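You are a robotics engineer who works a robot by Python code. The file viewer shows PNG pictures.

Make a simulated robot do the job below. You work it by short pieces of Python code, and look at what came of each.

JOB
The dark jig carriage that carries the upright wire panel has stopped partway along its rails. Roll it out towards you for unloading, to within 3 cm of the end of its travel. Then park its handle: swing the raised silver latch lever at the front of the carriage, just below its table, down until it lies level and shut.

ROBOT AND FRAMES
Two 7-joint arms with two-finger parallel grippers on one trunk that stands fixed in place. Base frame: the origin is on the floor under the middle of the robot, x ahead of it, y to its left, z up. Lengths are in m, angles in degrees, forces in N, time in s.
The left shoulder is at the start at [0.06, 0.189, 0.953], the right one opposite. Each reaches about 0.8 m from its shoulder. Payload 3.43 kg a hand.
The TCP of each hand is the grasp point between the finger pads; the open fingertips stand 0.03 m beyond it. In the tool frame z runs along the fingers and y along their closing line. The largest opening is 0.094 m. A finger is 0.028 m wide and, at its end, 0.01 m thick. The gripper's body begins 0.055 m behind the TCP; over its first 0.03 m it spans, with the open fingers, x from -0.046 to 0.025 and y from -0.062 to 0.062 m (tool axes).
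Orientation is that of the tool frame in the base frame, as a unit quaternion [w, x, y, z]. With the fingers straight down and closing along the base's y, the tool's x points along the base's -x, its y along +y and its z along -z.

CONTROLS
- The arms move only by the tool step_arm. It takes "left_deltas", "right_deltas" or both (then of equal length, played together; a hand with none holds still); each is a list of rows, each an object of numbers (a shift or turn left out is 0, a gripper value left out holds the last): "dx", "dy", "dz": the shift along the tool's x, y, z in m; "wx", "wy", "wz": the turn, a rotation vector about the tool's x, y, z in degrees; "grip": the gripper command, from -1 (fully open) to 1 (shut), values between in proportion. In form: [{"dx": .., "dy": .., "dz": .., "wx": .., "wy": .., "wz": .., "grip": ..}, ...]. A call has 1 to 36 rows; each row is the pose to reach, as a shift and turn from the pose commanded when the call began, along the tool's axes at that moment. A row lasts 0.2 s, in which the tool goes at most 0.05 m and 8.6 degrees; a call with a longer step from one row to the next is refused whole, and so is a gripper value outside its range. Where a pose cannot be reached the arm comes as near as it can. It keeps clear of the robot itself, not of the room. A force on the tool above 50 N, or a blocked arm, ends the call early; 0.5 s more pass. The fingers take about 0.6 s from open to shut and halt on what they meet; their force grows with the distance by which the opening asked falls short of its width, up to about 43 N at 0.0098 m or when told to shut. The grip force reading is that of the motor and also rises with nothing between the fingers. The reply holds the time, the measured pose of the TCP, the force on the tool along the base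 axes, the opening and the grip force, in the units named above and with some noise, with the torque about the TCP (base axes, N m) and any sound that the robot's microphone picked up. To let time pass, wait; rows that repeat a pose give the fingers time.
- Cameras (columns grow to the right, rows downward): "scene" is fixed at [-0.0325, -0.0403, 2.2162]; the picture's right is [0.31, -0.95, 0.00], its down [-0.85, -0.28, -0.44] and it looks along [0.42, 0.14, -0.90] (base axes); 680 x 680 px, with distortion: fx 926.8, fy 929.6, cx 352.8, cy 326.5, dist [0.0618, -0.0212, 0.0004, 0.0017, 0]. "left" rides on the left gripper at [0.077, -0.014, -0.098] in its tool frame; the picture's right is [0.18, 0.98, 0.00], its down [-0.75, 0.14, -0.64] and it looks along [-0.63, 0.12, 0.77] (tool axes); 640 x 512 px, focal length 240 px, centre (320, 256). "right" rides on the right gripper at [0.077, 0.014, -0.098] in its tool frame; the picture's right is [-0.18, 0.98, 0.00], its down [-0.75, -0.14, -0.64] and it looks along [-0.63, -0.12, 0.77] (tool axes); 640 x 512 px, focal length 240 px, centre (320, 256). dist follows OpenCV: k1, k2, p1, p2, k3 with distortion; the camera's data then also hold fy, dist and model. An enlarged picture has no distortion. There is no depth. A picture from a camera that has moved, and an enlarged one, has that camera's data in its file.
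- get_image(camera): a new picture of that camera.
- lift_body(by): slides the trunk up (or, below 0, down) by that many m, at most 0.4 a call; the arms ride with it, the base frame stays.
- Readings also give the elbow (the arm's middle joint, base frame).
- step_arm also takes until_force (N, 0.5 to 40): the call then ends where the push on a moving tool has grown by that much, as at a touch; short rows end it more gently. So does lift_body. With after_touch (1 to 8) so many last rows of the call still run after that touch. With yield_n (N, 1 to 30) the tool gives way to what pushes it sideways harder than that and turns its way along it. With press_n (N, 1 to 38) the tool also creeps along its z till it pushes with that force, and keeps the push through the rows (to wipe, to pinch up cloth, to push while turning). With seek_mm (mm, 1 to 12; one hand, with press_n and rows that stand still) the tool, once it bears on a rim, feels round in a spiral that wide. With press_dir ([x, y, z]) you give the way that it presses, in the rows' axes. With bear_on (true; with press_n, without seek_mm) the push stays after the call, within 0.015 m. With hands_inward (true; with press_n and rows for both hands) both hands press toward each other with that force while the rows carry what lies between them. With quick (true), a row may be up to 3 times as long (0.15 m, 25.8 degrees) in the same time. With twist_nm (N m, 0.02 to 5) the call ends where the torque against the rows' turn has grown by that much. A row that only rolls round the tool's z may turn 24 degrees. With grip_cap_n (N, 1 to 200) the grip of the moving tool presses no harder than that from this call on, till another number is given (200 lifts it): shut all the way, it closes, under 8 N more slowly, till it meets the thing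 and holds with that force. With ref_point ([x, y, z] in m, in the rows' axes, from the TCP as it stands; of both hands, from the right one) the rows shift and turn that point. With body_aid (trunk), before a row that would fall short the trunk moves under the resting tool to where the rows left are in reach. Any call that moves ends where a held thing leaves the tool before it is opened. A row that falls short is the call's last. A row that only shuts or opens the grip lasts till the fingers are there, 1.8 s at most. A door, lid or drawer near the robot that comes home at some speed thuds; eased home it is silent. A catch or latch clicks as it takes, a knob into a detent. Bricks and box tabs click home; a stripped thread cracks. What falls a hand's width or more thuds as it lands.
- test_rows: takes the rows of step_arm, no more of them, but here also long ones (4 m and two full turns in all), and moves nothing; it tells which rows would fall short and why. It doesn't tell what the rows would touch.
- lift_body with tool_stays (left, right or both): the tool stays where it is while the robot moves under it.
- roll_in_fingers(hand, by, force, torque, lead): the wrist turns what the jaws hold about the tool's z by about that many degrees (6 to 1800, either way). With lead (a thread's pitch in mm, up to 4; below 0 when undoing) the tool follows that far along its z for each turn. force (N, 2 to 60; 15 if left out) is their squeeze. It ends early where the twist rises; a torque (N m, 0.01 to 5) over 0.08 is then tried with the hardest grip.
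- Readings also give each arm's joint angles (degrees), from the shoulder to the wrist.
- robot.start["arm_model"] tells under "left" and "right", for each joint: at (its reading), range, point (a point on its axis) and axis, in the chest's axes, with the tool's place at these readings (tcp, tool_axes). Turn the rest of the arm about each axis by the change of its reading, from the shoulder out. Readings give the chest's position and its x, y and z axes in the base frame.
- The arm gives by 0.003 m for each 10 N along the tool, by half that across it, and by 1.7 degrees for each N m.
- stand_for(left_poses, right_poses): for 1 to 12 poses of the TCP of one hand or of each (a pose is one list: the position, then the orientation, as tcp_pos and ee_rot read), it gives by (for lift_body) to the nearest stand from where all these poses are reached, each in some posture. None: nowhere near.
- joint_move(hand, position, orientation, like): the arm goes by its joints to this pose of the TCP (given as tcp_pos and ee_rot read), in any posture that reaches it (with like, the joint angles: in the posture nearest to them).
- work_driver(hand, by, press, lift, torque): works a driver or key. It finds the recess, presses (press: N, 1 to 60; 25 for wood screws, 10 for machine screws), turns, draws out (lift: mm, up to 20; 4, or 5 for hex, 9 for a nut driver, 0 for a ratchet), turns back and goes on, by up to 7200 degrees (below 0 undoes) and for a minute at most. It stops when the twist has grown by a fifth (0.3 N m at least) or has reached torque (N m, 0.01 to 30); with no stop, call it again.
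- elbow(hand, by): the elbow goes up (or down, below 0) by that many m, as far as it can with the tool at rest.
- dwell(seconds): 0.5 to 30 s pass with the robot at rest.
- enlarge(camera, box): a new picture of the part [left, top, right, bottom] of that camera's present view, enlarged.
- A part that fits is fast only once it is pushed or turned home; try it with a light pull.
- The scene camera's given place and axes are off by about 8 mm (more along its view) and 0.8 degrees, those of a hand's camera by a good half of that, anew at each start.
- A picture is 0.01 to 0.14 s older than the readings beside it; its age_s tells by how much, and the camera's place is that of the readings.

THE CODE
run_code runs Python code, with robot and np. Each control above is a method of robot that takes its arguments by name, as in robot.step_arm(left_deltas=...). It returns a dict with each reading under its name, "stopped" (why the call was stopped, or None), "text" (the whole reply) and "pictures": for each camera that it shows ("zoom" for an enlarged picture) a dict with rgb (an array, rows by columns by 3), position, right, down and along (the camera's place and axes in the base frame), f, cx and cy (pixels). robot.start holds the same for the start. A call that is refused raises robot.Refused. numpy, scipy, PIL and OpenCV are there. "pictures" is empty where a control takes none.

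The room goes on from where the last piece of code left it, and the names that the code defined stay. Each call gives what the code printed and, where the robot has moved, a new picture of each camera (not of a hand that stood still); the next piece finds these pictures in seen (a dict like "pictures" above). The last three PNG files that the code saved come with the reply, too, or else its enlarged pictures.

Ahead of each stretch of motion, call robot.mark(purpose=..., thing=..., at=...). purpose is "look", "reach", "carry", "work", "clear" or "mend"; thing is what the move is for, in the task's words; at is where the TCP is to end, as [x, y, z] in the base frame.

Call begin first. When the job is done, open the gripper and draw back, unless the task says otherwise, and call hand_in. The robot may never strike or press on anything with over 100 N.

Request:
begin()

```text
The code runs in /workdir/runs/start0.
clock: 0.0
left_tcp_pos: [0.3795, 0.3118, 0.7432]
left_ee_rot: [0.0, 0.0, 1.0, -0.001]
left_wrist_force: [0.5, 0.0, 0.0]
left_torque: [-0.01, -0.04, -0.04]
left_width: 0.094
left_finger_force: 0.0
left_joint angles: [21.2, 13.7, 39.6, 99.5, 0.0, 27.1, -21.3]
left_elbow: [0.2335, 0.2605, 1.1739]
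right_tcp_pos: [0.4136, 0.0124, 0.7177]
right_ee_rot: [-0.001, 0.0, 1.0, -0.001]
right_wrist_force: [-0.1, 0.5, 0.1]
right_torque: [0.0, -0.04, 0.02]
right_width: 0.094
right_finger_force: 0.0
right_joint angles: [-29.7, 35.6, 20.1, 95.1, 0.0, 29.2, 29.7]
right_elbow: [0.2692, -0.0669, 1.1438]
trunk travel left (down, up): [-0.525, 0.465]
chest position: [0.0018, 0.0011, 0.9526]
chest axes: [[1.0, -0.0002, -0.0016], [0.0002, 1.0, -0.001], [0.0016, 0.001, 1.0]]
at 0 s; pictures: scene, right, left
```

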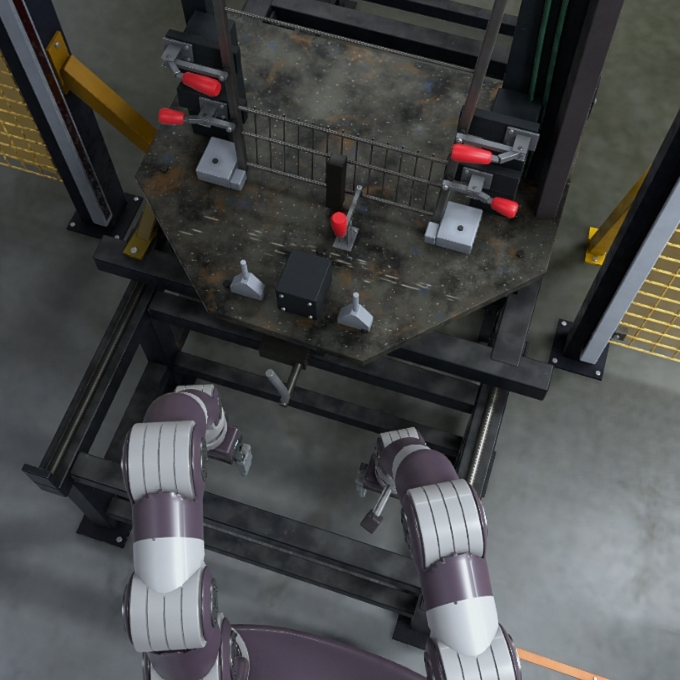

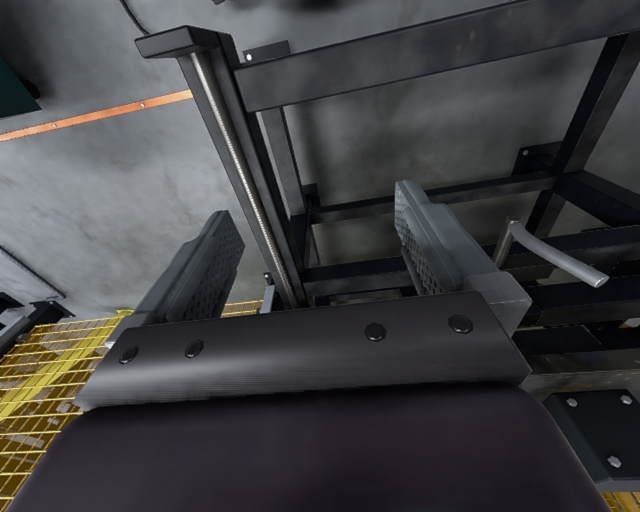

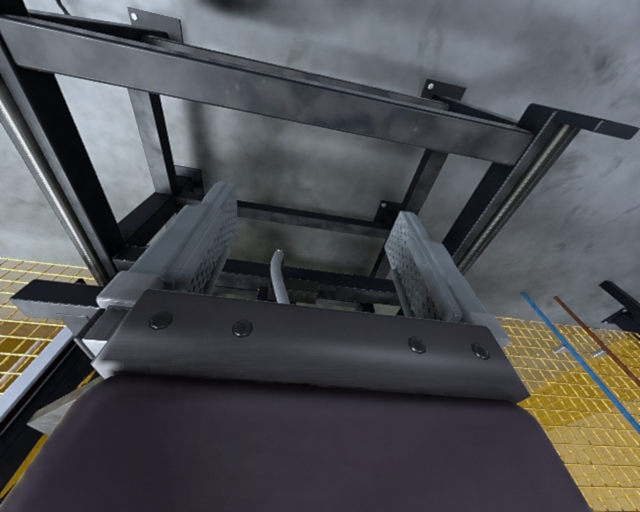

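```python
import json
from PIL import Image
print(robot.start.keys())
for k,v in robot.start['pictures'].items():
    print(k,{a:(b if a!='rgb' else b.shape) for a,b in v.items()})
print(robot.start['arm_model'])
z1=robot.enlarge(camera='scene',box=[230,310,350,430])
Image.fromarray(z1['pictures']['zoom']['rgb']).save('z1.png')
z2=robot.enlarge(camera='right',box=[470,180,640,350])
Image.fromarray(z2['pictures']['zoom']['rgb']).save('z2.png')
z3=robot.enlarge(camera='left',box=[220,220,340,340])
Image.fromarray(z3['pictures']['zoom']['rgb']).save('z3.png')
for z in (z1,z2,z3):
    print({a:(b if a!='rgb' else b.shape) for a,b in z['pictures']['zoom'].items()})
```

```text
dict_keys(['stopped', 'text', 'clock', 'left_tcp_pos', 'left_ee_rot', 'left_wrist_force', 'left_torque', 'left_width', 'left_finger_force', 'left_joint angles', 'left_elbow', 'right_tcp_pos', 'right_ee_rot', 'right_wrist_force', 'right_torque', 'right_width', 'right_finger_force', 'right_joint angles', 'right_elbow', 'trunk travel left (down, up)', 'chest position', 'chest axes', 'pictures', 'arm_model'])
scene {'position': array([-0.0325, -0.0403,  2.2162]), 'right': array([ 0.3126, -0.9499,  0.    ]), 'down': array([-0.8532, -0.2808, -0.4395]), 'along': array([ 0.4175,  0.1374, -0.8982]), 'f': 926.8, 'cx': 352.8, 'cy': 326.5, 'fy': 929.6, 'dist': array([ 0.0618, -0.0212,  0.0004,  0.0017,  0.    ]), 'model': 'radial', 'age_s': 0.097, 'rgb': (680, 680, 3)}
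right {'position': array([0.3372, 0.0264, 0.8154]), 'right': array([ 0.1848,  0.9828, -0.    ]), 'down': array([ 0.7548, -0.1419,  0.6405]), 'along': array([ 0.6295, -0.1183, -0.768 ]), 'f': 239.9, 'cx': 320.0, 'cy': 256.0, 'age_s': 0.094, 'rgb': (512, 640, 3)}
left {'position': array([0.3022, 0.2966, 0.841 ]), 'right': array([-1.846e-01,  9.828e-01, -8.000e-04]), 'down': array([0.7535, 0.142 , 0.6418]), 'along': array([ 0.6309,  0.1179, -0.7669]), 'f': 239.9, 'cx': 320.0, 'cy': 256.0, 'age_s': 0.103, 'rgb': (512, 640, 3)}
{'left': {'at': [21.21, 13.71, 39.58, 99.53, 0.03, 27.14, -21.25], 'range': [[-129.0, 129.0], [-18.0, 155.0], [-26.0, 95.0], [2.0, 147.0], [-164.0, 164.0], [-115.0, 55.0], [-172.0, 172.0]], 'point': [[0.0587, 0.188, -0.0993], [0.0585, 0.1879, 0.0007], [0.0934, 0.2014, 0.155], [0.2312, 0.2548, 0.2224], [0.2969, 0.2804, 0.1613], [0.3755, 0.3109, -0.0021], [0.3757, 0.311, -0.0721]], 'axis': [[-0.0016, -0.001, 1.0], [-0.3618, 0.9323, 0.0004], [-0.3618, 0.9323, 0.0004], [-0.3618, 0.9323, 0.0004], [-0.4272, -0.1661, 0.8888], [-0.3622, 0.9321, 0.0001], [-0.0022, -0.001, 1.0]], 'slides': [False, False, False, False, False, False, False], 'tcp': [0.376, 0.3111, -0.2071], 'tool_axes': [[-1.0, 0.0003, -0.0022], [0.0003, 1.0, 0.001], [0.0022, 0.001, -1.0]]}, 'right': {'at': [-29.69, 35.6, 20.11, 95.08, -0.03, 29.18, 29.71], 'range': [[-129.0, 129.0], [-18.0, 155.0], [-26.0, 95.0], [2.0, 147.0], [-164.0, 164.0], [-115.0, 55.0], [-172.0, 172.0]], 'point': [[0.0587, -0.1897, -0.0997], [0.0585, -0.1898, 0.0003], [0.1386, -0.1441, 0.1296], [0.2694, -0.0695, 0.1906], [0.3325, -0.0336, 0.1321], [0.4107, 0.011, -0.0283], [0.4109, 0.0111, -0.0983]], 'axis': [[0.0016, 0.001, -1.0], [-0.4953, 0.8687, 0.0001], [-0.4953, 0.8687, 0.0001], [-0.4953, 0.8687, 0.0001], [0.4253, 0.2425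, -0.872], [-0.4956, 0.8685, -0.0001], [0.002, 0.001, -1.0]], 'slides': [False, False, False, False, False, False, False], 'tcp': [0.4111, 0.0112, -0.2333], 'tool_axes': [[-1.0, 0.0001, -0.002], [0.0, 1.0, 0.001], [0.002, 0.001, -1.0]]}}
{'position': array([-0.0325, -0.0403,  2.2162]), 'right': array([ 0.3126, -0.9499,  0.    ]), 'down': array([-0.8532, -0.2808, -0.4395]), 'along': array([ 0.4175,  0.1374, -0.8982]), 'f': 5253.0, 'cx': 695.9, 'cy': 94.4, 'age_s': 0.097, 'rgb': (680, 680, 3)}
{'position': array([0.3372, 0.0264, 0.8154]), 'right': array([ 0.1848,  0.9828, -0.    ]), 'down': array([ 0.7548, -0.1419,  0.6405]), 'along': array([ 0.6295, -0.1183, -0.768 ]), 'f': 722.4, 'cx': -323.8, 'cy': 228.9, 'age_s': 0.094, 'rgb': (512, 640, 3)}
{'position': array([0.3022, 0.2966, 0.841 ]), 'right': array([-1.846e-01,  9.828e-01, -8.000e-04]), 'down': array([0.7535, 0.142 , 0.6418]), 'along': array([ 0.6309,  0.1179, -0.7669]), 'f': 1023.5, 'cx': 490.7, 'cy': 153.6, 'age_s': 0.103, 'rgb': (512, 640, 3)}
at 0 s; pictures: z1.png, z2.png, z3.png
```

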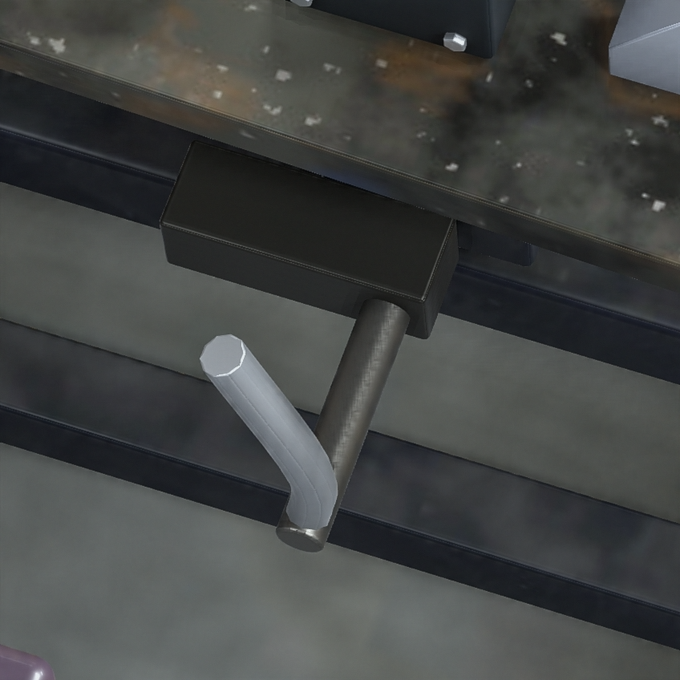

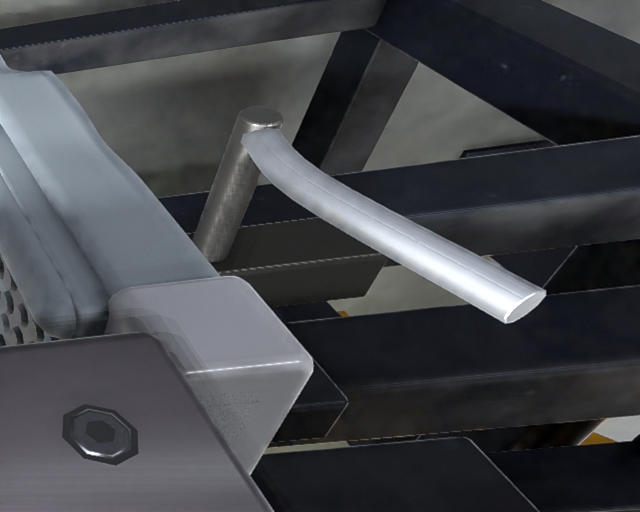

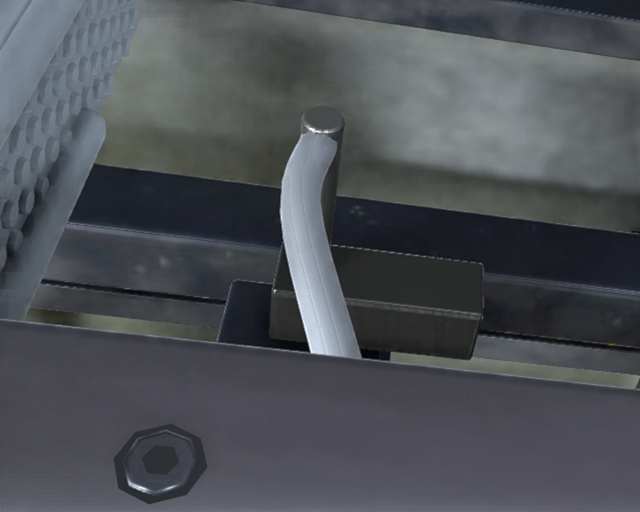

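```python
import cv2
def ray(c,u,v):
    if 'dist' in c and c.get('dist') is not None:
        K=np.array([[c['f'],0,c['cx']],[0,c.get('fy',c['f']),c['cy']],[0,0,1.]])
        x,y=cv2.undistortPoints(np.array([[[u,v]]],float),K,np.array(c['dist']))[0,0]
    else:
        x,y=(u-c['cx'])/c['f'],(v-c['cy'])/c['f']
    d=np.array(c['along'])+x*np.array(c['right'])+y*np.array(c['down'])
    return np.array(c['position']),d/np.linalg.norm(d)
def tri(*obs):
    A=np.zeros((3,3));b=np.zeros(3);R=[]
    for c,u,v in obs:
        o,d=ray(c,u,v);M=np.eye(3)-np.outer(d,d);A+=M;b+=M@o;R.append((o,M))
    p=np.linalg.solve(A,b)
    return p.round(4),[round(float(np.linalg.norm(M@(p-o))),4) for o,M in R]
def onz(c,u,v,z):
    o,d=ray(c,u,v);return (o+d*(z-o[2])/d[2]).round(4)
def proj(c,p):
    q=np.array(p)-c['position'];x,y,z=q@c['right'],q@c['down'],q@c['along']
    if 'dist' in c:
        K=np.array([[c['f'],0,c['cx']],[0,c.get('fy',c['f']),c['cy']],[0,0,1.]])
        return cv2.projectPoints(np.array([[x,y,z]]),np.zeros(3),np.zeros(3),K,np.array(c['dist']))[0][0,0].round(1)
    return np.array([c['cx']+c['f']*x/z,c['cy']+c['f']*y/z]).round(1)
S1,R1,L1=[z['pictures']['zoom'] for z in (z1,z2,z3)]
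print('shaft end',tri((S1,301,539),(R1,262,117),(L1,322,120)),tri((R1,262,117),(L1,322,120)))
print('tip',tri((S1,223,356),(R1,524,306)))
print('block front top left',tri((S1,161,223),(L1,483,315)),tri((S1,161,223),(L1,483,315),(R1,382,257)))
print('block front top right',tri((S1,424,301),(L1,272,291)))
print('block front bottom left',tri((S1,167,263),(L1,483,265)))
P0=robot.start['pictures']
zs=[]
for i,b in enumerate([[0,400,200,600],[380,360,600,680],[80,200,380,420]]):
    z=robot.enlarge(camera='scene',box=b);zs.append(z['pictures']['zoom'])
    Image.fromarray(z['pictures']['zoom']['rgb']).save(f'y{i}.png')
```

```text
shaft end (array([0.5633, 0.2821, 0.5123]), [0.0176, 0.0117, 0.0066]) (array([0.5729, 0.2759, 0.5064]), [0.0003, 0.0003])
tip (array([0.5802, 0.314 , 0.6216]), [0.0138, 0.0138])
block front top left (array([0.6343, 0.3654, 0.5501]), [0.0106, 0.0106]) (array([0.6591, 0.3667, 0.5223]), [0.0202, 0.0069, 0.0139])
block front top right (array([0.6315, 0.2717, 0.5548]), [0.0069, 0.0069])
block front bottom left (array([0.6303, 0.3643, 0.5247]), [0.0105, 0.0105])
at 0 s; pictures: y0.png, y1.png, y2.png
```

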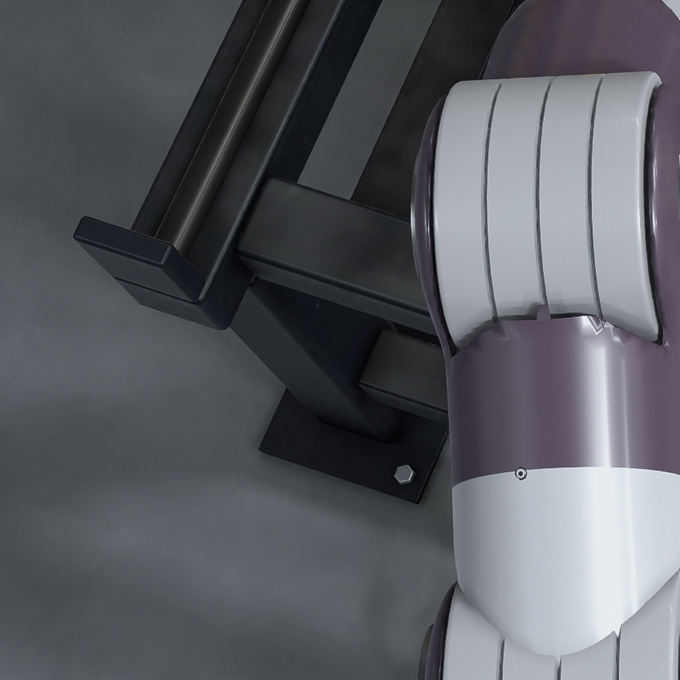

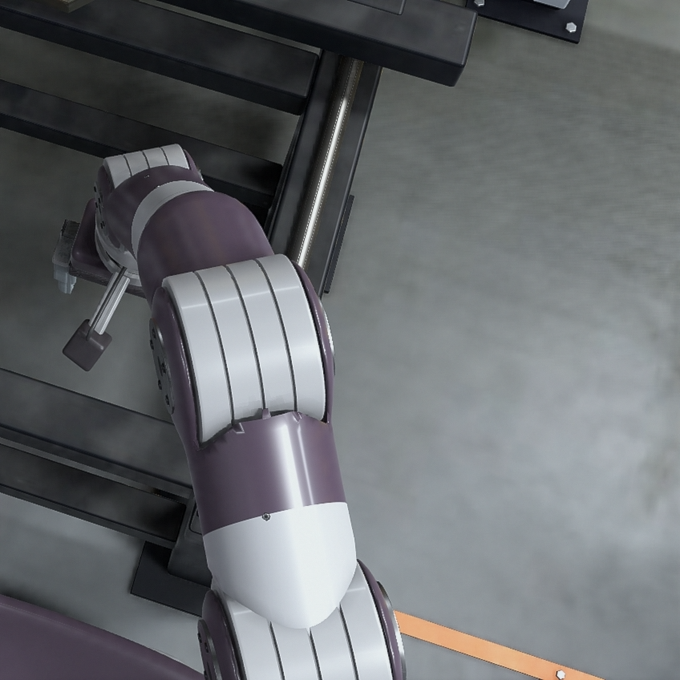

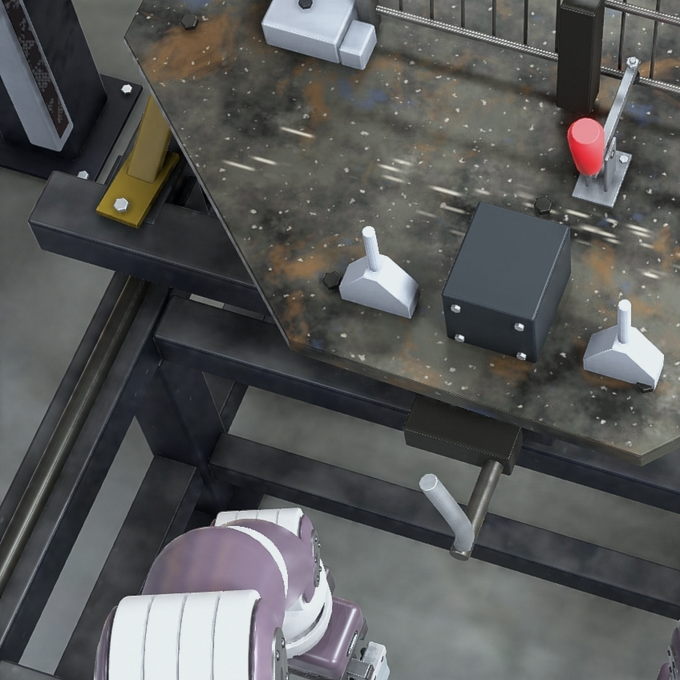

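```python
H={}
for n,cam,b in [('a','left',[400,40,640,290]),('b','right',[110,0,350,200]),('c','left',[0,0,260,340])]:
    z=robot.enlarge(camera=cam,box=b);H[n]=z['pictures']['zoom']
    Image.fromarray(H[n]['rgb']).save(f'h{n}.png');print(H[n]['rgb'].shape)
```

```text
(512, 640, 3)
(512, 640, 3)
(512, 640, 3)
at 0 s; pictures: ha.png, hb.png, hc.png
```

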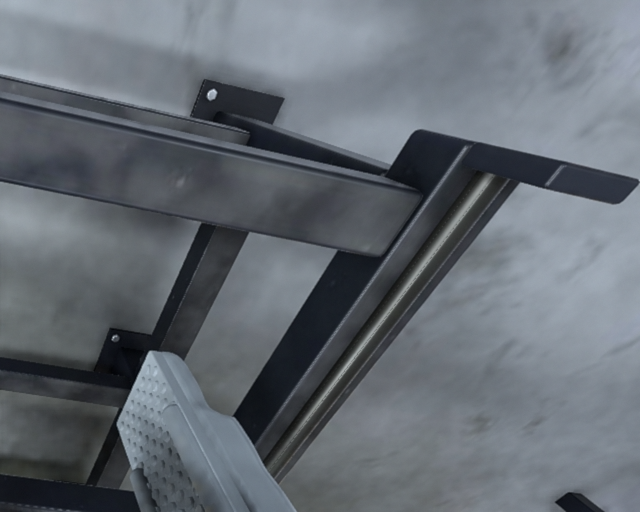

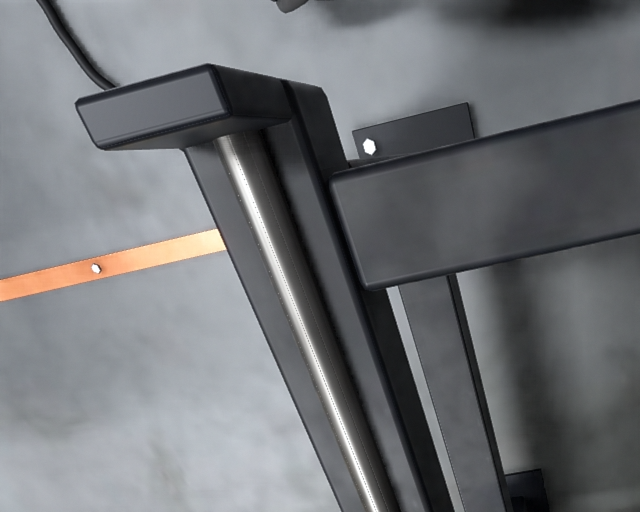

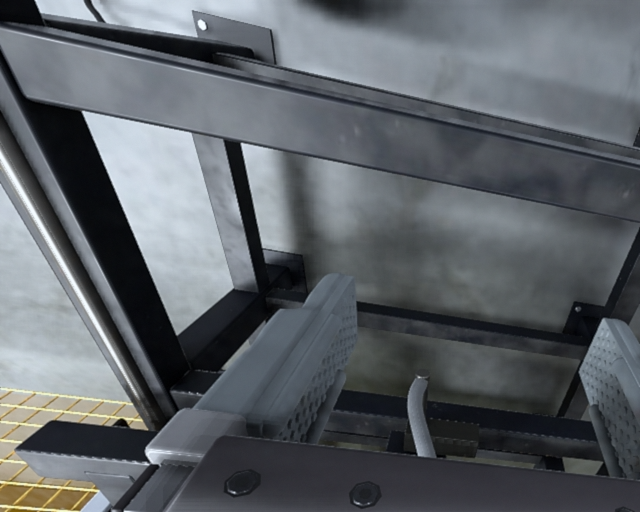

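```python
from scipy.optimize import least_squares
from scipy.spatial.transform import Rotation as Rot
Y0,Y1,Y2=zs
obs={
'shaft':[('s',S1,301,539),('r',R1,262,117),('l',L1,322,120)],
'tip':[('s',S1,223,356),('r',R1,524,306)],
'blkTL':[('s',S1,161,223),('l',L1,483,315)],
'blkTR':[('s',S1,424,301),('l',L1,272,291)],
'blkBL':[('s',S1,167,263),('l',L1,483,265)],
'boltLF':[('s',Y0,404,474),('l',H['a'],212,95)],
'boltRF':[('r',H['b'],370,146),('l',H['c'],202,24)],
'boltL2':[('l',H['a'],115,338),('r',P0['right'],525,153)],
'orange':[('s',Y1,561,675),('r',H['b'],96,268)],
'xRrear':[('r',H['b'],366,289),('l',H['c'],24,97)],
'xLrear':[('l',H['a'],381,257),('s',Y0,270,177)],
'xLfront':[('l',H['a'],422,194),('s',Y0,237,250)],
'pl1':[('s',Y0,85,217),('l',H['a'],620,204)],
'pl2':[('s',Y0,74,237),('l',H['a'],640,181)],
'pl3':[('s',Y0,171,244),('l',H['a'],546,187)],
'pl4':[('s',Y0,160,266),('l',H['a'],563,166)],
}
def adj(c,d):
    R=Rot.from_rotvec(d[3:]).as_matrix();c2=dict(c)
    c2['position']=np.array(c['position'])+d[:3]
    for k in('right','down','along'):c2[k]=R@np.array(c[k])
    return c2
def proj(c,p):
    q=np.array(p)-c['position'];x,y,z=q@c['right'],q@c['down'],q@c['along']
    if 'dist' in c:
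        K=np.array([[c['f'],0,c['cx']],[0,c.get('fy',c['f']),c['cy']],[0,0,1.]])
        return cv2.projectPoints(np.array([[x,y,z]]),np.zeros(3),np.zeros(3),K,np.array(c['dist']))[0][0,0]
    return np.array([c['cx']+c['f']*x/z,c['cy']+c['f']*y/z])
names=list(obs)
x0=np.concatenate([np.zeros(18)]+[tri(*[o[1:] for o in obs[n]])[0] for n in names])
idx={'s':0,'l':6,'r':12};f0={'s':927,'l':240,'r':240}
def res(x):
    r=[]
    for k,i in idx.items():
        sp,sr=(0.007,0.6) if k=='s' else (0.003,0.35)
        r+=list(x[i:i+3]/sp)+list(x[i+3:i+6]/np.radians(sr))
    for j,n in enumerate(names):
        p=x[18+3*j:21+3*j]
        for k,c,u,v in obs[n]:
            e=proj(adj(c,x[idx[k]:idx[k]+6]),p)-[u,v]
            r+=list(e*f0[k]/c['f']/0.6)
    for n,zz in(('boltLF',0.014),('boltRF',0.014),('boltL2',0.014),('orange',0.006)):
        r.append((x[20+3*names.index(n)]-zz)/0.006)
    return np.array(r)
sol=least_squares(res,x0,loss='soft_l1')
print(sol.cost, sol.fun[18:].round(1))
D={k:sol.x[i:i+6] for k,i in idx.items()}
for k in D:print(k,D[k][:3].round(4),np.degrees(D[k][3:]).round(2))
PT={n:sol.x[18+3*j:21+3*j] for j,n in enumerate(names)}
for n in names:print(n,PT[n].round(4))
```

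```text
4.106355906539378 [-0.1  0.2 -0.1  0.1  0.   0.1  0.2 -0.2  0.1 -0.1 -0.1 -0.1 -0.1 -0.1
  0.1  0.1  0.1  0.1 -0.  -0.  -0.  -0.   0.1  0.2  0.2  0.2  0.   0.1
  0.  -0.1 -0.1  0.1  0.  -0.1 -0.1 -0.1 -0.2  0.1  0.   0.1  0.  -0.1
  0.  -0.2  0.1 -0.2  0.   0.3 -0.   0.4  0.  -0.2 -0.  -0.1 -0.   0.3
  0.   0.2 -0.   0.2  0.   0.1  0.  -0.9 -0.  -0.4  0.   0.  -0.  -0.3]
s [ 0.0042 -0.0025 -0.0017] [-0.49 -0.37 -0.54]
l [-0.0016  0.0007  0.0008] [ 0.21  0.01 -0.32]
r [ 0.0008 -0.0002  0.    ] [-0.55 -0.11  0.33]
shaft [0.575  0.276  0.5021]
tip [0.5847 0.2987 0.626 ]
blkTL [0.6685 0.3612 0.5162]
blkTR [0.6679 0.2618 0.5176]
blkBL [0.6671 0.361  0.4846]
boltLF [0.311  0.6213 0.0141]
boltRF [ 0.3093 -0.1606  0.0141]
boltL2 [0.6897 0.618  0.0138]
orange [ 0.3542 -0.5088  0.004 ]
xRrear [ 0.3789 -0.0824  0.4484]
xLrear [0.3802 0.6362 0.4449]
xLfront [0.3339 0.6359 0.4433]
pl1 [0.3107 0.6951 0.5188]
pl2 [0.2981 0.696  0.5175]
pl3 [0.3109 0.6435 0.5175]
pl4 [0.2992 0.6451 0.5153]
at 0 s; pictures: none, as the robot has not moved
```

```python
def A(k,c):return adj(c,D[k])
def onx(c,u,v,x):
    o,d=ray(c,u,v);return (o+d*(x-o[0])/d[0]).round(4)
def ony(c,u,v,y):
    o,d=ray(c,u,v);return (o+d*(y-o[1])/d[1]).round(4)
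print('lever from right');
for uv in[(258,135),(270,153),(285,172),(310,190),(400,240),(524,306)]:print(uv,onx(A('r',R1),*uv,0.585))
print('lever from left')
for uv in[(319,140),(308,170),(301,205),(308,255),(335,355)]:print(uv,onx(A('l',L1),*uv,0.585))
print('lever from scene')
for uv in[(310,520),(313,485),(300,455),(260,405),(223,356)]:print(uv,onx(A('s',S1),*uv,0.585))
print('shaft root',tri((A('s',S1),388,311),(A('r',R1),210,254)))
SC=A('s',P0['scene'])
print('rails',[onz(A('s',Y0),*uv,0.47) for uv in[(172,242),(292,0)]],onz(A('s',Y2),133,281,0.47),onz(A('s',Y1),352,62,0.47),onz(A('r',H['b']),240,135,0.47),onz(A('r',H['b']),378,511,0.47))
W={}
for n,cam,b in [('d','left',[0,250,140,450]),('e','right',[220,240,340,336]),('f','right',[500,330,640,512])]:
    z=robot.enlarge(camera=cam,box=b);H[n]=z['pictures']['zoom']
    Image.fromarray(H[n]['rgb']).save(f'h{n}.png');print(H[n]['rgb'].shape)
```

```text
lever from right
(258, 135) [0.585  0.2766 0.5033]
(270, 153) [0.585  0.2735 0.5186]
(285, 172) [0.585  0.2712 0.534 ]
(310, 190) [0.585  0.2732 0.5486]
(400, 240) [0.585  0.2849 0.5858]
(524, 306) [0.585  0.2989 0.6259]
lever from left
(319, 140) [0.585  0.2756 0.5032]
(308, 170) [0.585  0.2736 0.5231]
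(301, 205) [0.585  0.2736 0.5443]
(308, 255) [0.585  0.2799 0.5707]
(335, 355) [0.585  0.2952 0.616 ]
lever from scene
(310, 520) [0.585  0.2765 0.4964]
(313, 485) [0.585  0.2733 0.5314]
(300, 455) [0.585  0.2765 0.5561]
(260, 405) [0.585  0.2886 0.591 ]
(223, 356) [0.585  0.2992 0.6246]
shaft root (array([0.6659, 0.2753, 0.5042]), [0.0, 0.0])
rails [array([0.3219, 0.6629, 0.47  ]), array([0.4775, 0.6608, 0.47  ])] [0.7532 0.6673 0.47  ] [ 0.7525 -0.1156  0.47  ] [ 0.312  -0.1082  0.47  ] [ 0.4906 -0.1126  0.47  ]
(512, 640, 3)
(512, 640, 3)
(512, 640, 3)
at 0 s; pictures: hd.png, he.png, hf.png
```

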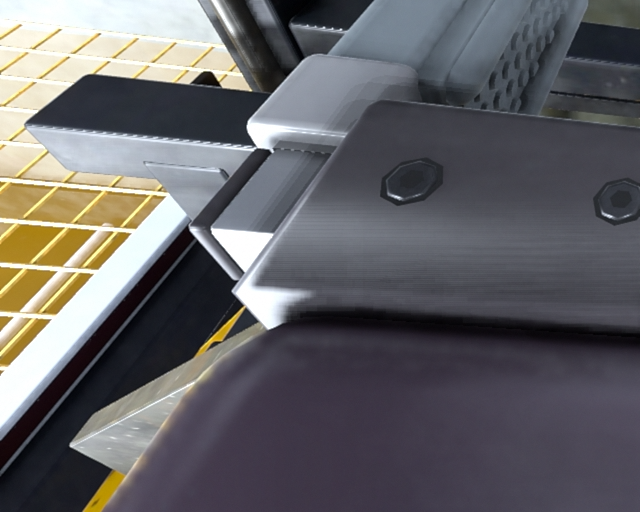

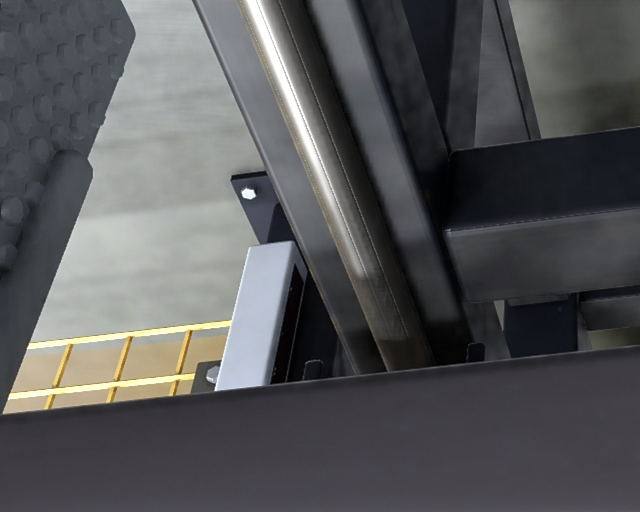

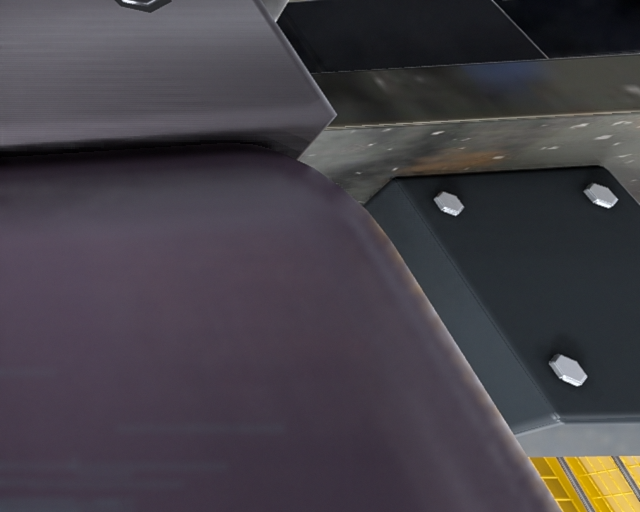

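```python
sY2=A('s',Y2);rF=A('r',H['f'])
print('box bolts',tri((sY2,521,356),(rF,449,203)),tri((sY2,459,338),(rF,601,195)),tri((sY2,519,326),(rF,568,370)))
print('beam R end top front',tri((A('s',Y1),464,66),(A('l',H['d']),26,125)), 'bottom',tri((A('s',Y1),455,86),(A('l',H['d']),88,75)))
print('table corner right',tri((SC,546,271),(A('l',H['d']),72,446)))
for i,b in enumerate([[400,80,580,260],[130,20,310,200],[400,230,600,430]]):
    z=robot.enlarge(camera='scene',box=b);zs.append(z['pictures']['zoom'])
    Image.fromarray(z['pictures']['zoom']['rgb']).save(f'y{i+3}.png')
```

```text
box bolts (array([0.6767, 0.2468, 0.7139]), [0.0004, 0.0004]) (array([0.6767, 0.2993, 0.7137]), [0.0004, 0.0004]) (array([0.6772, 0.247 , 0.7642]), [0.0004, 0.0004])
beam R end top front (array([ 0.7463, -0.2091,  0.5478]), [0.0012, 0.0012]) bottom (array([ 0.7475, -0.2108,  0.4964]), [0.0009, 0.0009])
table corner right (array([ 0.9111, -0.1395,  0.7   ]), [0.0004, 0.0004])
at 0 s; pictures: y3.png, y4.png, y5.png
```

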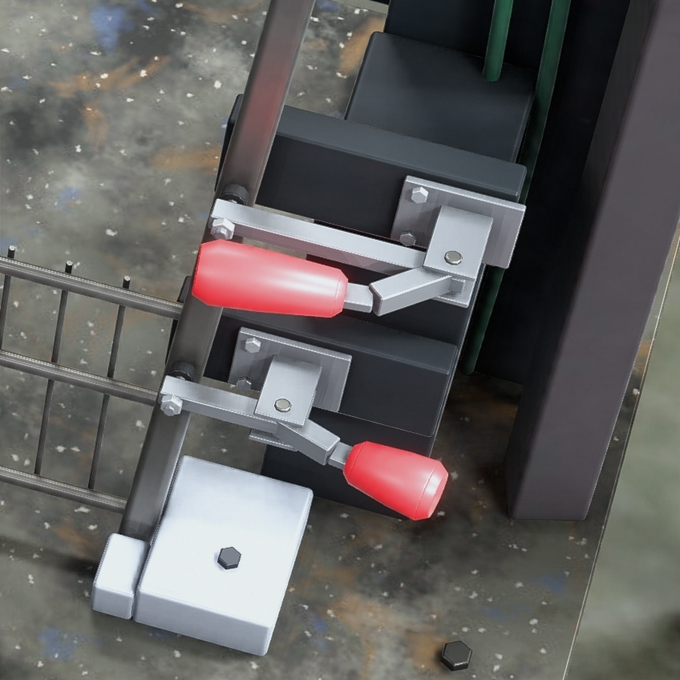

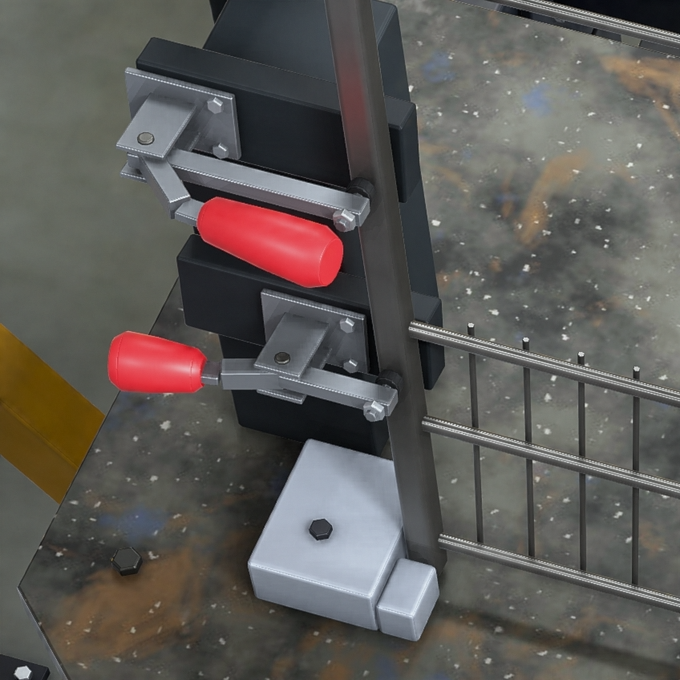

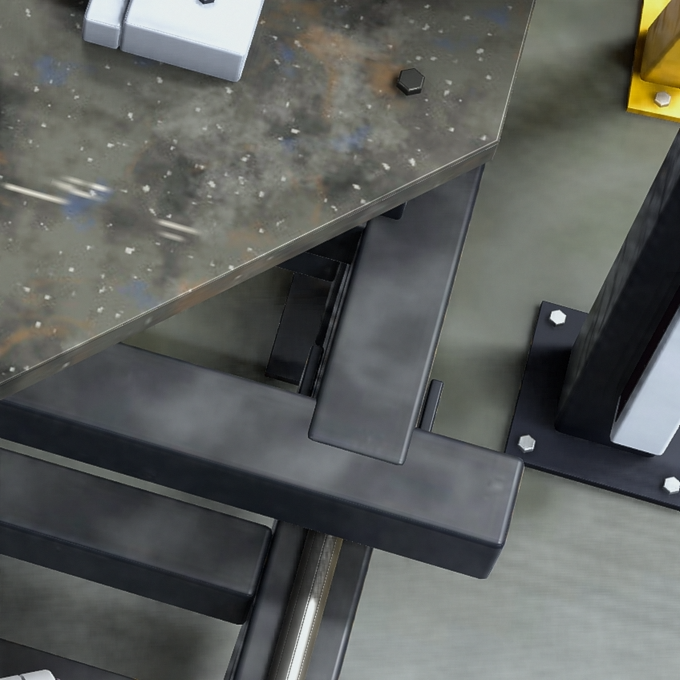

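```python
Y3,Y4,Y5=zs[3:6]
print('table front edge',onz(sY2,291,346,0.70),onz(sY2,642,455,0.70),onz(A('s',S1),0,42,0.70),onz(A('s',S1),679,262,0.70))
print('table corners',onz(A('s',Y4),19,587,0.70),onz(A('s',Y5),498,142,0.70))
print('panel foot',onz(A('s',Y3),135,540,0.70),onz(A('s',Y4),435,570,0.70),'blocks',onz(A('s',Y3),265,655,0.70),onz(A('s',Y3),590,520,0.70))
print('pins base',onz(sY2,342,297,0.70),onz(sY2,412,318,0.70),onz(sY2,585,370,0.70),onz(sY2,655,390,0.70))
print('pin tops',onx(sY2,369,231,0.70),onx(sY2,625,303,0.70))
print('clamp base',onz(sY2,573,196,0.70),onz(sY2,612,207,0.70),'handle top',ony(sY2,586,132,0.265))
print('chest front',[onz(SC,330,637,z) for z in (0.3,0.7,0.95,1.1)])
# gripper body from the hand camera, tool frame
ct=dict(position=np.array([0.077,-0.014,-0.098]),right=np.array([0.1846,0.9828,0]),down=np.array([-0.7545,0.1417,-0.6408]),along=np.array([-0.6298,0.1183,0.7677]),f=239.9,cx=320,cy=256)
print('body',[onz(ct,*uv,-0.055) for uv in[(146,290),(490,327)]],[onx(ct,*uv,0.025) for uv in[(95,362),(528,397),(110,378),(525,402),(0,500),(590,511)]])
def R_of(q):return Rot.from_quat([q[1],q[2],q[3],q[0]])
def q_of(R):
    x,y,z,w=R.as_quat();return [w,x,y,z]
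def rows_for(p0,R0,poses):
    out=[]
    for p,R,*g in poses:
        d=R0.inv().apply(np.array(p)-p0);w=np.degrees((R0.inv()*R).as_rotvec())
        r=dict(dx=float(d[0]),dy=float(d[1]),dz=float(d[2]),wx=float(w[0]),wy=float(w[1]),wz=float(w[2]))
        if g and g[0] is not None:r['grip']=float(g[0])
        out.append(r)
    return out
st=robot.start
pL=np.array(st['left_tcp_pos']);RL=R_of(st['left_ee_rot'])
Rdown=Rot.from_matrix(np.array([[-1,0,0],[0,1,0],[0,0,-1.]]))
SH=np.array([0.585,0.276,0.502])
def Rx(a):return Rot.from_euler('x',a,degrees=True)
def Ry(a):return Rot.from_euler('y',a,degrees=True)
def Rz(a):return Rot.from_euler('z',a,degrees=True)
G=np.array([0.585,0.2905,0.602])
for al in (20,40,60):
  for xe in (0.15,0.25,0.35):
    Rg=Rx(-19)*Ry(-al)*Rdown
    poses=[(G-Rg.apply([0,0,0.06]),Rg),(G,Rg)]
    poses+=[(np.array([x,G[1],G[2]]),Rg) for x in np.linspace(0.585,xe,6)[1:]]
    c=np.array([xe,SH[1],SH[2]])
    poses+=[(c+Rx(-a).apply(G-SH),Rx(-a)*Rg) for a in np.linspace(0,80,9)[1:]]
    t=robot.test_rows(left_deltas=rows_for(pL,RL,poses))
    print(al,xe,t['text'])
print(t.keys())
```

```text
table front edge [0.6343 0.429  0.7   ] [0.6296 0.131  0.7   ] [0.6375 0.3891 0.7   ] [0.6308 0.1568 0.7   ]
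table corners [0.8704 0.6774 0.7   ] [ 0.9096 -0.1406  0.7   ]
panel foot [0.9485 0.0853 0.7   ] [0.9476 0.4755 0.7   ] blocks [0.9032 0.0054 0.7   ] [ 1.0322 -0.1327  0.7   ]
pins base [0.689  0.4061 0.7   ] [0.6884 0.3451 0.7   ] [0.6869 0.1969 0.7   ] [0.6871 0.1382 0.7   ]
pin tops [0.7    0.376  0.8045] [0.7    0.1688 0.8063]
clamp base [0.8384 0.2569 0.7   ] [0.8383 0.2226 0.7   ] handle top [0.8983 0.265  0.706 ]
chest front [array([0.2177, 0.0628, 0.3   ]), array([0.1663, 0.0407, 0.7   ]), array([0.1342, 0.0269, 0.95  ]), array([0.1149, 0.0187, 1.1   ])]
body [array([ 0.0217, -0.0505, -0.055 ]), array([ 0.0233,  0.0497, -0.055 ])] [array([ 0.025 , -0.0479, -0.0758]), array([ 0.025 ,  0.046 , -0.0757]), array([ 0.025 , -0.0436, -0.0784]), array([ 0.025 ,  0.0443, -0.0769]), array([ 0.025 , -0.0472, -0.0943]), array([ 0.025 ,  0.0444, -0.0943])]
20 0.15 left hand would fall short: row 12, 13, 14, 15 (row 12: joint 6 at its end (1 is at the shoulder); short by 0.02 m and 11.0 degrees; the last pose is in reach with the trunk moved by -0.1 m; with body_aid the robot looks for a place from which the rows are in reach)
20 0.25 left hand would fall short: row 11, 12, 13, 14, 15 (row 11: joint 6 at its end (1 is at the shoulder); short by 0.007 m and 4.0 degrees; the last pose is in reach with the trunk moved by -0.1 m; with body_aid the robot looks for a place from which the rows are in reach)
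20 0.35 left hand would fall short: row 11, 12, 13, 14, 15 (row 11: joint 6 at its end (1 is at the shoulder); short by 0.016 m and 9.0 degrees; the last pose is in reach with the trunk moved by -0.15 m; with body_aid the robot looks for a place from which the rows are in reach)
40 0.15 left hand would fall short: row 11, 12, 13, 14, 15 (row 11: joint 6 at its end (1 is at the shoulder); short by 0.004 m and 2.0 degrees; another posture of the arm reaches the last pose; with body_aid the robot looks for a place from which the rows are in reach)
40 0.25 left hand would fall short: row 11, 12, 13, 14, 15 (row 11: joint 6 at its end (1 is at the shoulder); short by 0.012 m and 7.0 degrees; another posture of the arm reaches the last pose; with body_aid the robot looks for a place from which the rows are in reach)
40 0.35 left hand would fall short: row 10, 11, 12, 13, 14, 15 (row 10: joint 6 at its end (1 is at the shoulder); short by 0.012 m and 7.0 degrees; the last pose is in reach with the trunk moved by -0.1 m; with body_aid the robot looks for a place from which the rows are in reach)
60 0.15 left hand would fall short: row 4, 5, 6, 7, 8, 9, 10, 11, 12, 13, 14, 15 (row 4: joint 3, 6 at its end (1 is at the shoulder); short by 0.056 m and 0.0 degrees; another posture of the arm reaches the last pose; with body_aid the robot looks for a place from which the rows are in reach)
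60 0.25 left hand would fall short: row 4, 5, 6, 7, 8, 9, 10, 11, 12, 13, 14, 15 (row 4: joint 3, 6 at its end (1 is at the shoulder); short by 0.014 m and 1.0 degrees; another posture of the arm reaches the last pose; with body_aid the robot looks for a place from which the rows are in reach)
60 0.35 left hand would fall short: row 5, 6, 7, 8, 9, 10, 11, 12, 13, 14, 15 (row 5: joint 3, 6 at its end (1 is at the shoulder); short by 0.023 m and 0.0 degrees; another posture of the arm reaches the last pose; with body_aid the robot looks for a place from which the rows are in reach)
dict_keys(['stopped', 'text', 'left hand would fall short', 'pictures'])
at 0 s; pictures: scene
```

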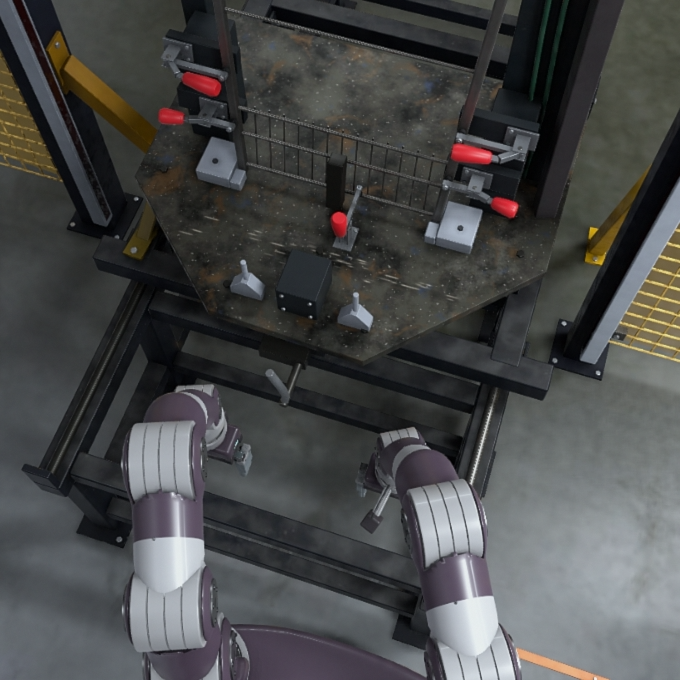

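```python
import time,re
u=np.array([0,np.sin(np.radians(18.4)),np.cos(np.radians(18.4))]);tn=np.array([0,u[2],-u[1]]);ex=np.array([1.,0,0])
def grasp(phi,th):
    ph,t=np.radians(phi),np.radians(th)
    b=np.cos(t)*u+np.sin(t)*(-np.cos(ph)*ex-np.sin(ph)*tn)
    z=-b;y=np.cross(b,u);y/=np.linalg.norm(y);x=np.cross(y,z)
    return Rot.from_matrix(np.array([x,y,z]).T)
print(grasp(0,30).as_matrix().round(2))
def plan(Rg,xe,dz=0,sw=85):
    o=np.array([0,0,-dz])
    poses=[(G-Rg.apply([0,0,0.06])+o,Rg),(G+o,Rg)]
    poses+=[(np.array([x,G[1],G[2]])+o,Rg) for x in np.linspace(0.585,xe,6)[1:]]
    c=np.array([xe,SH[1],SH[2]])+o
    poses+=[(c+Rx(-a).apply(G-SH),Rx(-a)*Rg) for a in np.linspace(0,sw,9)[1:]]
    return poses
t0=time.time()
for phi,th in [(30,40),(30,55),(45,45),(45,60),(60,60),(60,75)]:
    Rg=grasp(phi,th);print(phi,th,'back',(-Rg.as_matrix()[:,2]).round(2))
    for xe in (0.15,0.3):
        t=robot.test_rows(left_deltas=rows_for(pL,RL,plan(Rg,xe)))
        print('   ',xe,t['text'][:230])
print(time.time()-t0)
```

```text
[[-0.87  0.    0.5 ]
 [-0.16  0.95 -0.27]
 [-0.47 -0.32 -0.82]]
30 40 back [-0.56 -0.06  0.83]
    0.15 left hand would fall short: row 7, 8, 13, 14, 15 (row 7: joint 3, 7 at its end (1 is at the shoulder); short by 0.078 m and 0.0 degrees; another posture of the arm reaches the last pose; with body_aid the robot looks for a place f
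    0.3 left hand would fall short: row 13, 14, 15 (row 13: joint 6 at its end (1 is at the shoulder); short by 0.018 m and 11.0 degrees; another posture of the arm reaches the last pose; with body_aid the robot looks for a place from whi
30 55 back [-0.71 -0.21  0.67]
    0.15 left hand would fall short: row 1, 2, 3, 4, 5, 6, 7, 8, 9, 14, 15 (row 1: joint 3 at its end (1 is at the shoulder); short by 0.068 m and 21.0 degrees; another posture of the arm reaches the last pose; with body_aid the robot look
    0.3 left hand would fall short: row 1, 2, 3, 4, 5, 6, 7, 8, 13, 14, 15 (row 1: joint 3 at its end (1 is at the shoulder); short by 0.068 m and 21.0 degrees; another posture of the arm reaches the last pose; with body_aid the robot loo
45 45 back [-0.5  -0.25  0.83]
    0.15 left hand would fall short: row 6, 7, 8, 9, 10 (row 6: the arm would meet the robot's body; short by 0.059 m and 0.0 degrees; another posture of the arm reaches the last pose; with body_aid the robot looks for a place from which t
    0.3 every row is in reach
45 60 back [-0.61 -0.42  0.67]
    0.15 left hand would fall short: row 6, 7, 8, 9, 10, 11, 12, 13, 14, 15 (row 6: the arm would meet the robot's body; short by 0.077 m and 0.0 degrees; another posture of the arm reaches the last pose; with body_aid the robot looks for 
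    0.3 left hand would fall short: row 7, 8, 9, 10, 11, 12, 13, 14, 15 (row 7: the arm would meet the robot's body; short by 0.015 m and 0.0 degrees; another posture of the arm reaches the last pose; with body_aid the robot looks for a p
60 60 back [-0.43 -0.55  0.71]
    0.15 left hand would fall short: row 4, 5, 6, 7, 8, 9, 10, 11, 12, 13, 14, 15 (row 4: joint 3, 7 at its end (1 is at the shoulder); short by 0.022 m and 0.0 degrees; another posture of the arm reaches the last pose; with body_aid the r
    0.3 left hand would fall short: row 5, 6, 7, 8, 9, 10, 11, 12, 13, 14, 15 (row 5: joint 3, 7 at its end (1 is at the shoulder); short by 0.02 m and 0.0 degrees; another posture of the arm reaches the last pose; with body_aid the robot
60 75 back [-0.48 -0.71  0.51]
    0.15 left hand would fall short: row 1, 4, 5, 6, 7, 8, 9, 10, 11, 12, 13, 14, 15 (row 1: the arm would meet the other arm; short by 0.007 m and 3.0 degrees; another posture of the arm reaches the last pose; with body_aid the robot look
    0.3 left hand would fall short: row 1, 5, 6, 7, 8, 9, 10, 11, 12, 13, 14, 15 (row 1: the arm would meet the other arm; short by 0.007 m and 3.0 degrees; another posture of the arm reaches the last pose; with body_aid the robot looks f
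5.348121404647827
at 0 s; pictures: scene
```

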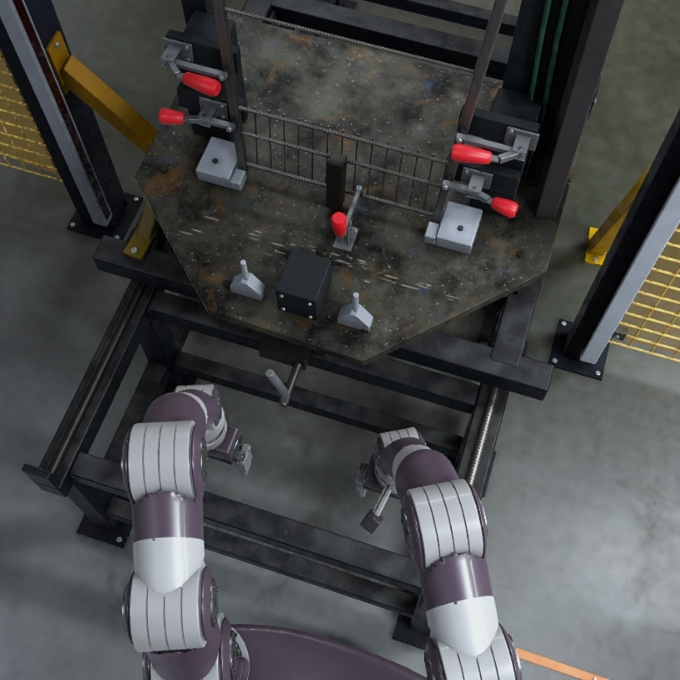

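```python
AM=robot.start['arm_model']
CH=np.array(st['chest position'])
def fk(q,side='left'):
    m=AM[side];R=np.eye(3);t=np.zeros(3);pts=[];axs=[]
    for i in range(7):
        p=R@np.array(m['point'][i])+t;a=R@np.array(m['axis'][i]);a/=np.linalg.norm(a);pts.append(p);axs.append(a)
        Ri=Rot.from_rotvec(a*np.radians(q[i]-m['at'][i])).as_matrix()
        R=Ri@R;t=Ri@(t-p)+p
    return R@np.array(m['tcp'])+t,R@np.array(m['tool_axes']).T,np.array(pts),np.array(axs)
RNG=np.array(AM['left']['range']);mid=RNG.mean(1);half=(RNG[:,1]-RNG[:,0])/2
def ik(q,p,Rm,dz=0,it=25):
    q=np.array(q,float);p=np.array(p)-CH-[0,0,dz]
    for k in range(it):
        pp,RR,pts,axs=fk(q)
        e=np.r_[p-pp,0.3*Rot.from_matrix(Rm@RR.T).as_rotvec()]
        J=np.vstack([np.cross(axs,pp-pts).T,0.3*axs.T])
        Ji=J.T@np.linalg.inv(J@J.T+1e-5*np.eye(6))
        mlo=q-RNG[:,0];mhi=RNG[:,1]-q
        g=np.exp(-mlo/12)-np.exp(-mhi/12)
        dq=Ji@e+(np.eye(7)-Ji@J)@g*0.15
        s=np.abs(dq).max()
        if s>0.3:dq*=0.3/s
        q=np.clip(q+np.degrees(dq),RNG[:,0],RNG[:,1])
    pp,RR,pts,axs=fk(q)
    e=np.r_[p-pp,0.3*Rot.from_matrix(Rm@RR.T).as_rotvec()]
    return q,np.linalg.norm(e),pts+CH+[0,0,dz]
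def sim(poses,dzs,verbose=False):
    q=AM['left']['at'];out=[]
    for (p,R),dz in zip(poses,dzs):
        q,e,pts=ik(q,p,R.as_matrix(),dz,it=14)
        m=np.minimum(q-RNG[:,0],RNG[:,1]-q)
        out.append(m.min() if e<0.004 else -e*1000)
        if verbose:print(np.round(p,3),q.round(0),round(e,4),'elb',pts[3].round(2),'wr',pts[5].round(2))
    return np.array(out)
for phi,th in [(0,30),(20,30),(30,30),(45,35),(45,45)]:
    Rg=grasp(phi,th)
    for xe in(0.15,0.22,0.3):
        s=''
        for dz in(0,-0.1,-0.18):
            o=sim(plan(Rg,xe),[0]*7+list(np.linspace(0,dz,9)[1:]))
            s+=f' dz{dz}: {o[7:].min():.0f}'
        print(phi,th,(-Rg.as_matrix()[:,2]).round(2),xe,'pull',o[:7].min().round(0),s)
```

```text
0 30 [-0.5   0.27  0.82] 0.15 pull 4.0  dz0: -550 dz-0.1: -457 dz-0.18: -429
0 30 [-0.5   0.27  0.82] 0.22 pull 5.0  dz0: -513 dz-0.1: -423 dz-0.18: -398
0 30 [-0.5   0.27  0.82] 0.3 pull 14.0  dz0: -489 dz-0.1: -408 dz-0.18: -386
20 30 [-0.47  0.11  0.88] 0.15 pull -17.0  dz0: -431 dz-0.1: -344 dz-0.18: -328
20 30 [-0.47  0.11  0.88] 0.22 pull 3.0  dz0: -406 dz-0.1: -328 dz-0.18: -314
20 30 [-0.47  0.11  0.88] 0.3 pull 12.0  dz0: -401 dz-0.1: -328 dz-0.18: -315
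30 30 [-0.43  0.04  0.9 ] 0.15 pull -39.0  dz0: -377 dz-0.1: -299 dz-0.18: -289
30 30 [-0.43  0.04  0.9 ] 0.22 pull 2.0  dz0: -361 dz-0.1: -291 dz-0.18: -282
30 30 [-0.43  0.04  0.9 ] 0.3 pull 3.0  dz0: -365 dz-0.1: -298 dz-0.18: -289
45 35 [-0.41 -0.13  0.91] 0.15 pull 24.0  dz0: 9 dz-0.1: 9 dz-0.18: 9
45 35 [-0.41 -0.13  0.91] 0.22 pull 26.0  dz0: 19 dz-0.1: 19 dz-0.18: 19
45 35 [-0.41 -0.13  0.91] 0.3 pull 27.0  dz0: 19 dz-0.1: 27 dz-0.18: 28
45 45 [-0.5  -0.25  0.83] 0.15 pull 24.0  dz0: 13 dz-0.1: 14 dz-0.18: 13
45 45 [-0.5  -0.25  0.83] 0.22 pull 26.0  dz0: 24 dz-0.1: 25 dz-0.18: 24
45 45 [-0.5  -0.25  0.83] 0.3 pull 32.0  dz0: 28 dz-0.1: 33 dz-0.18: 31
at 0 s; pictures: none, as the robot has not moved
```

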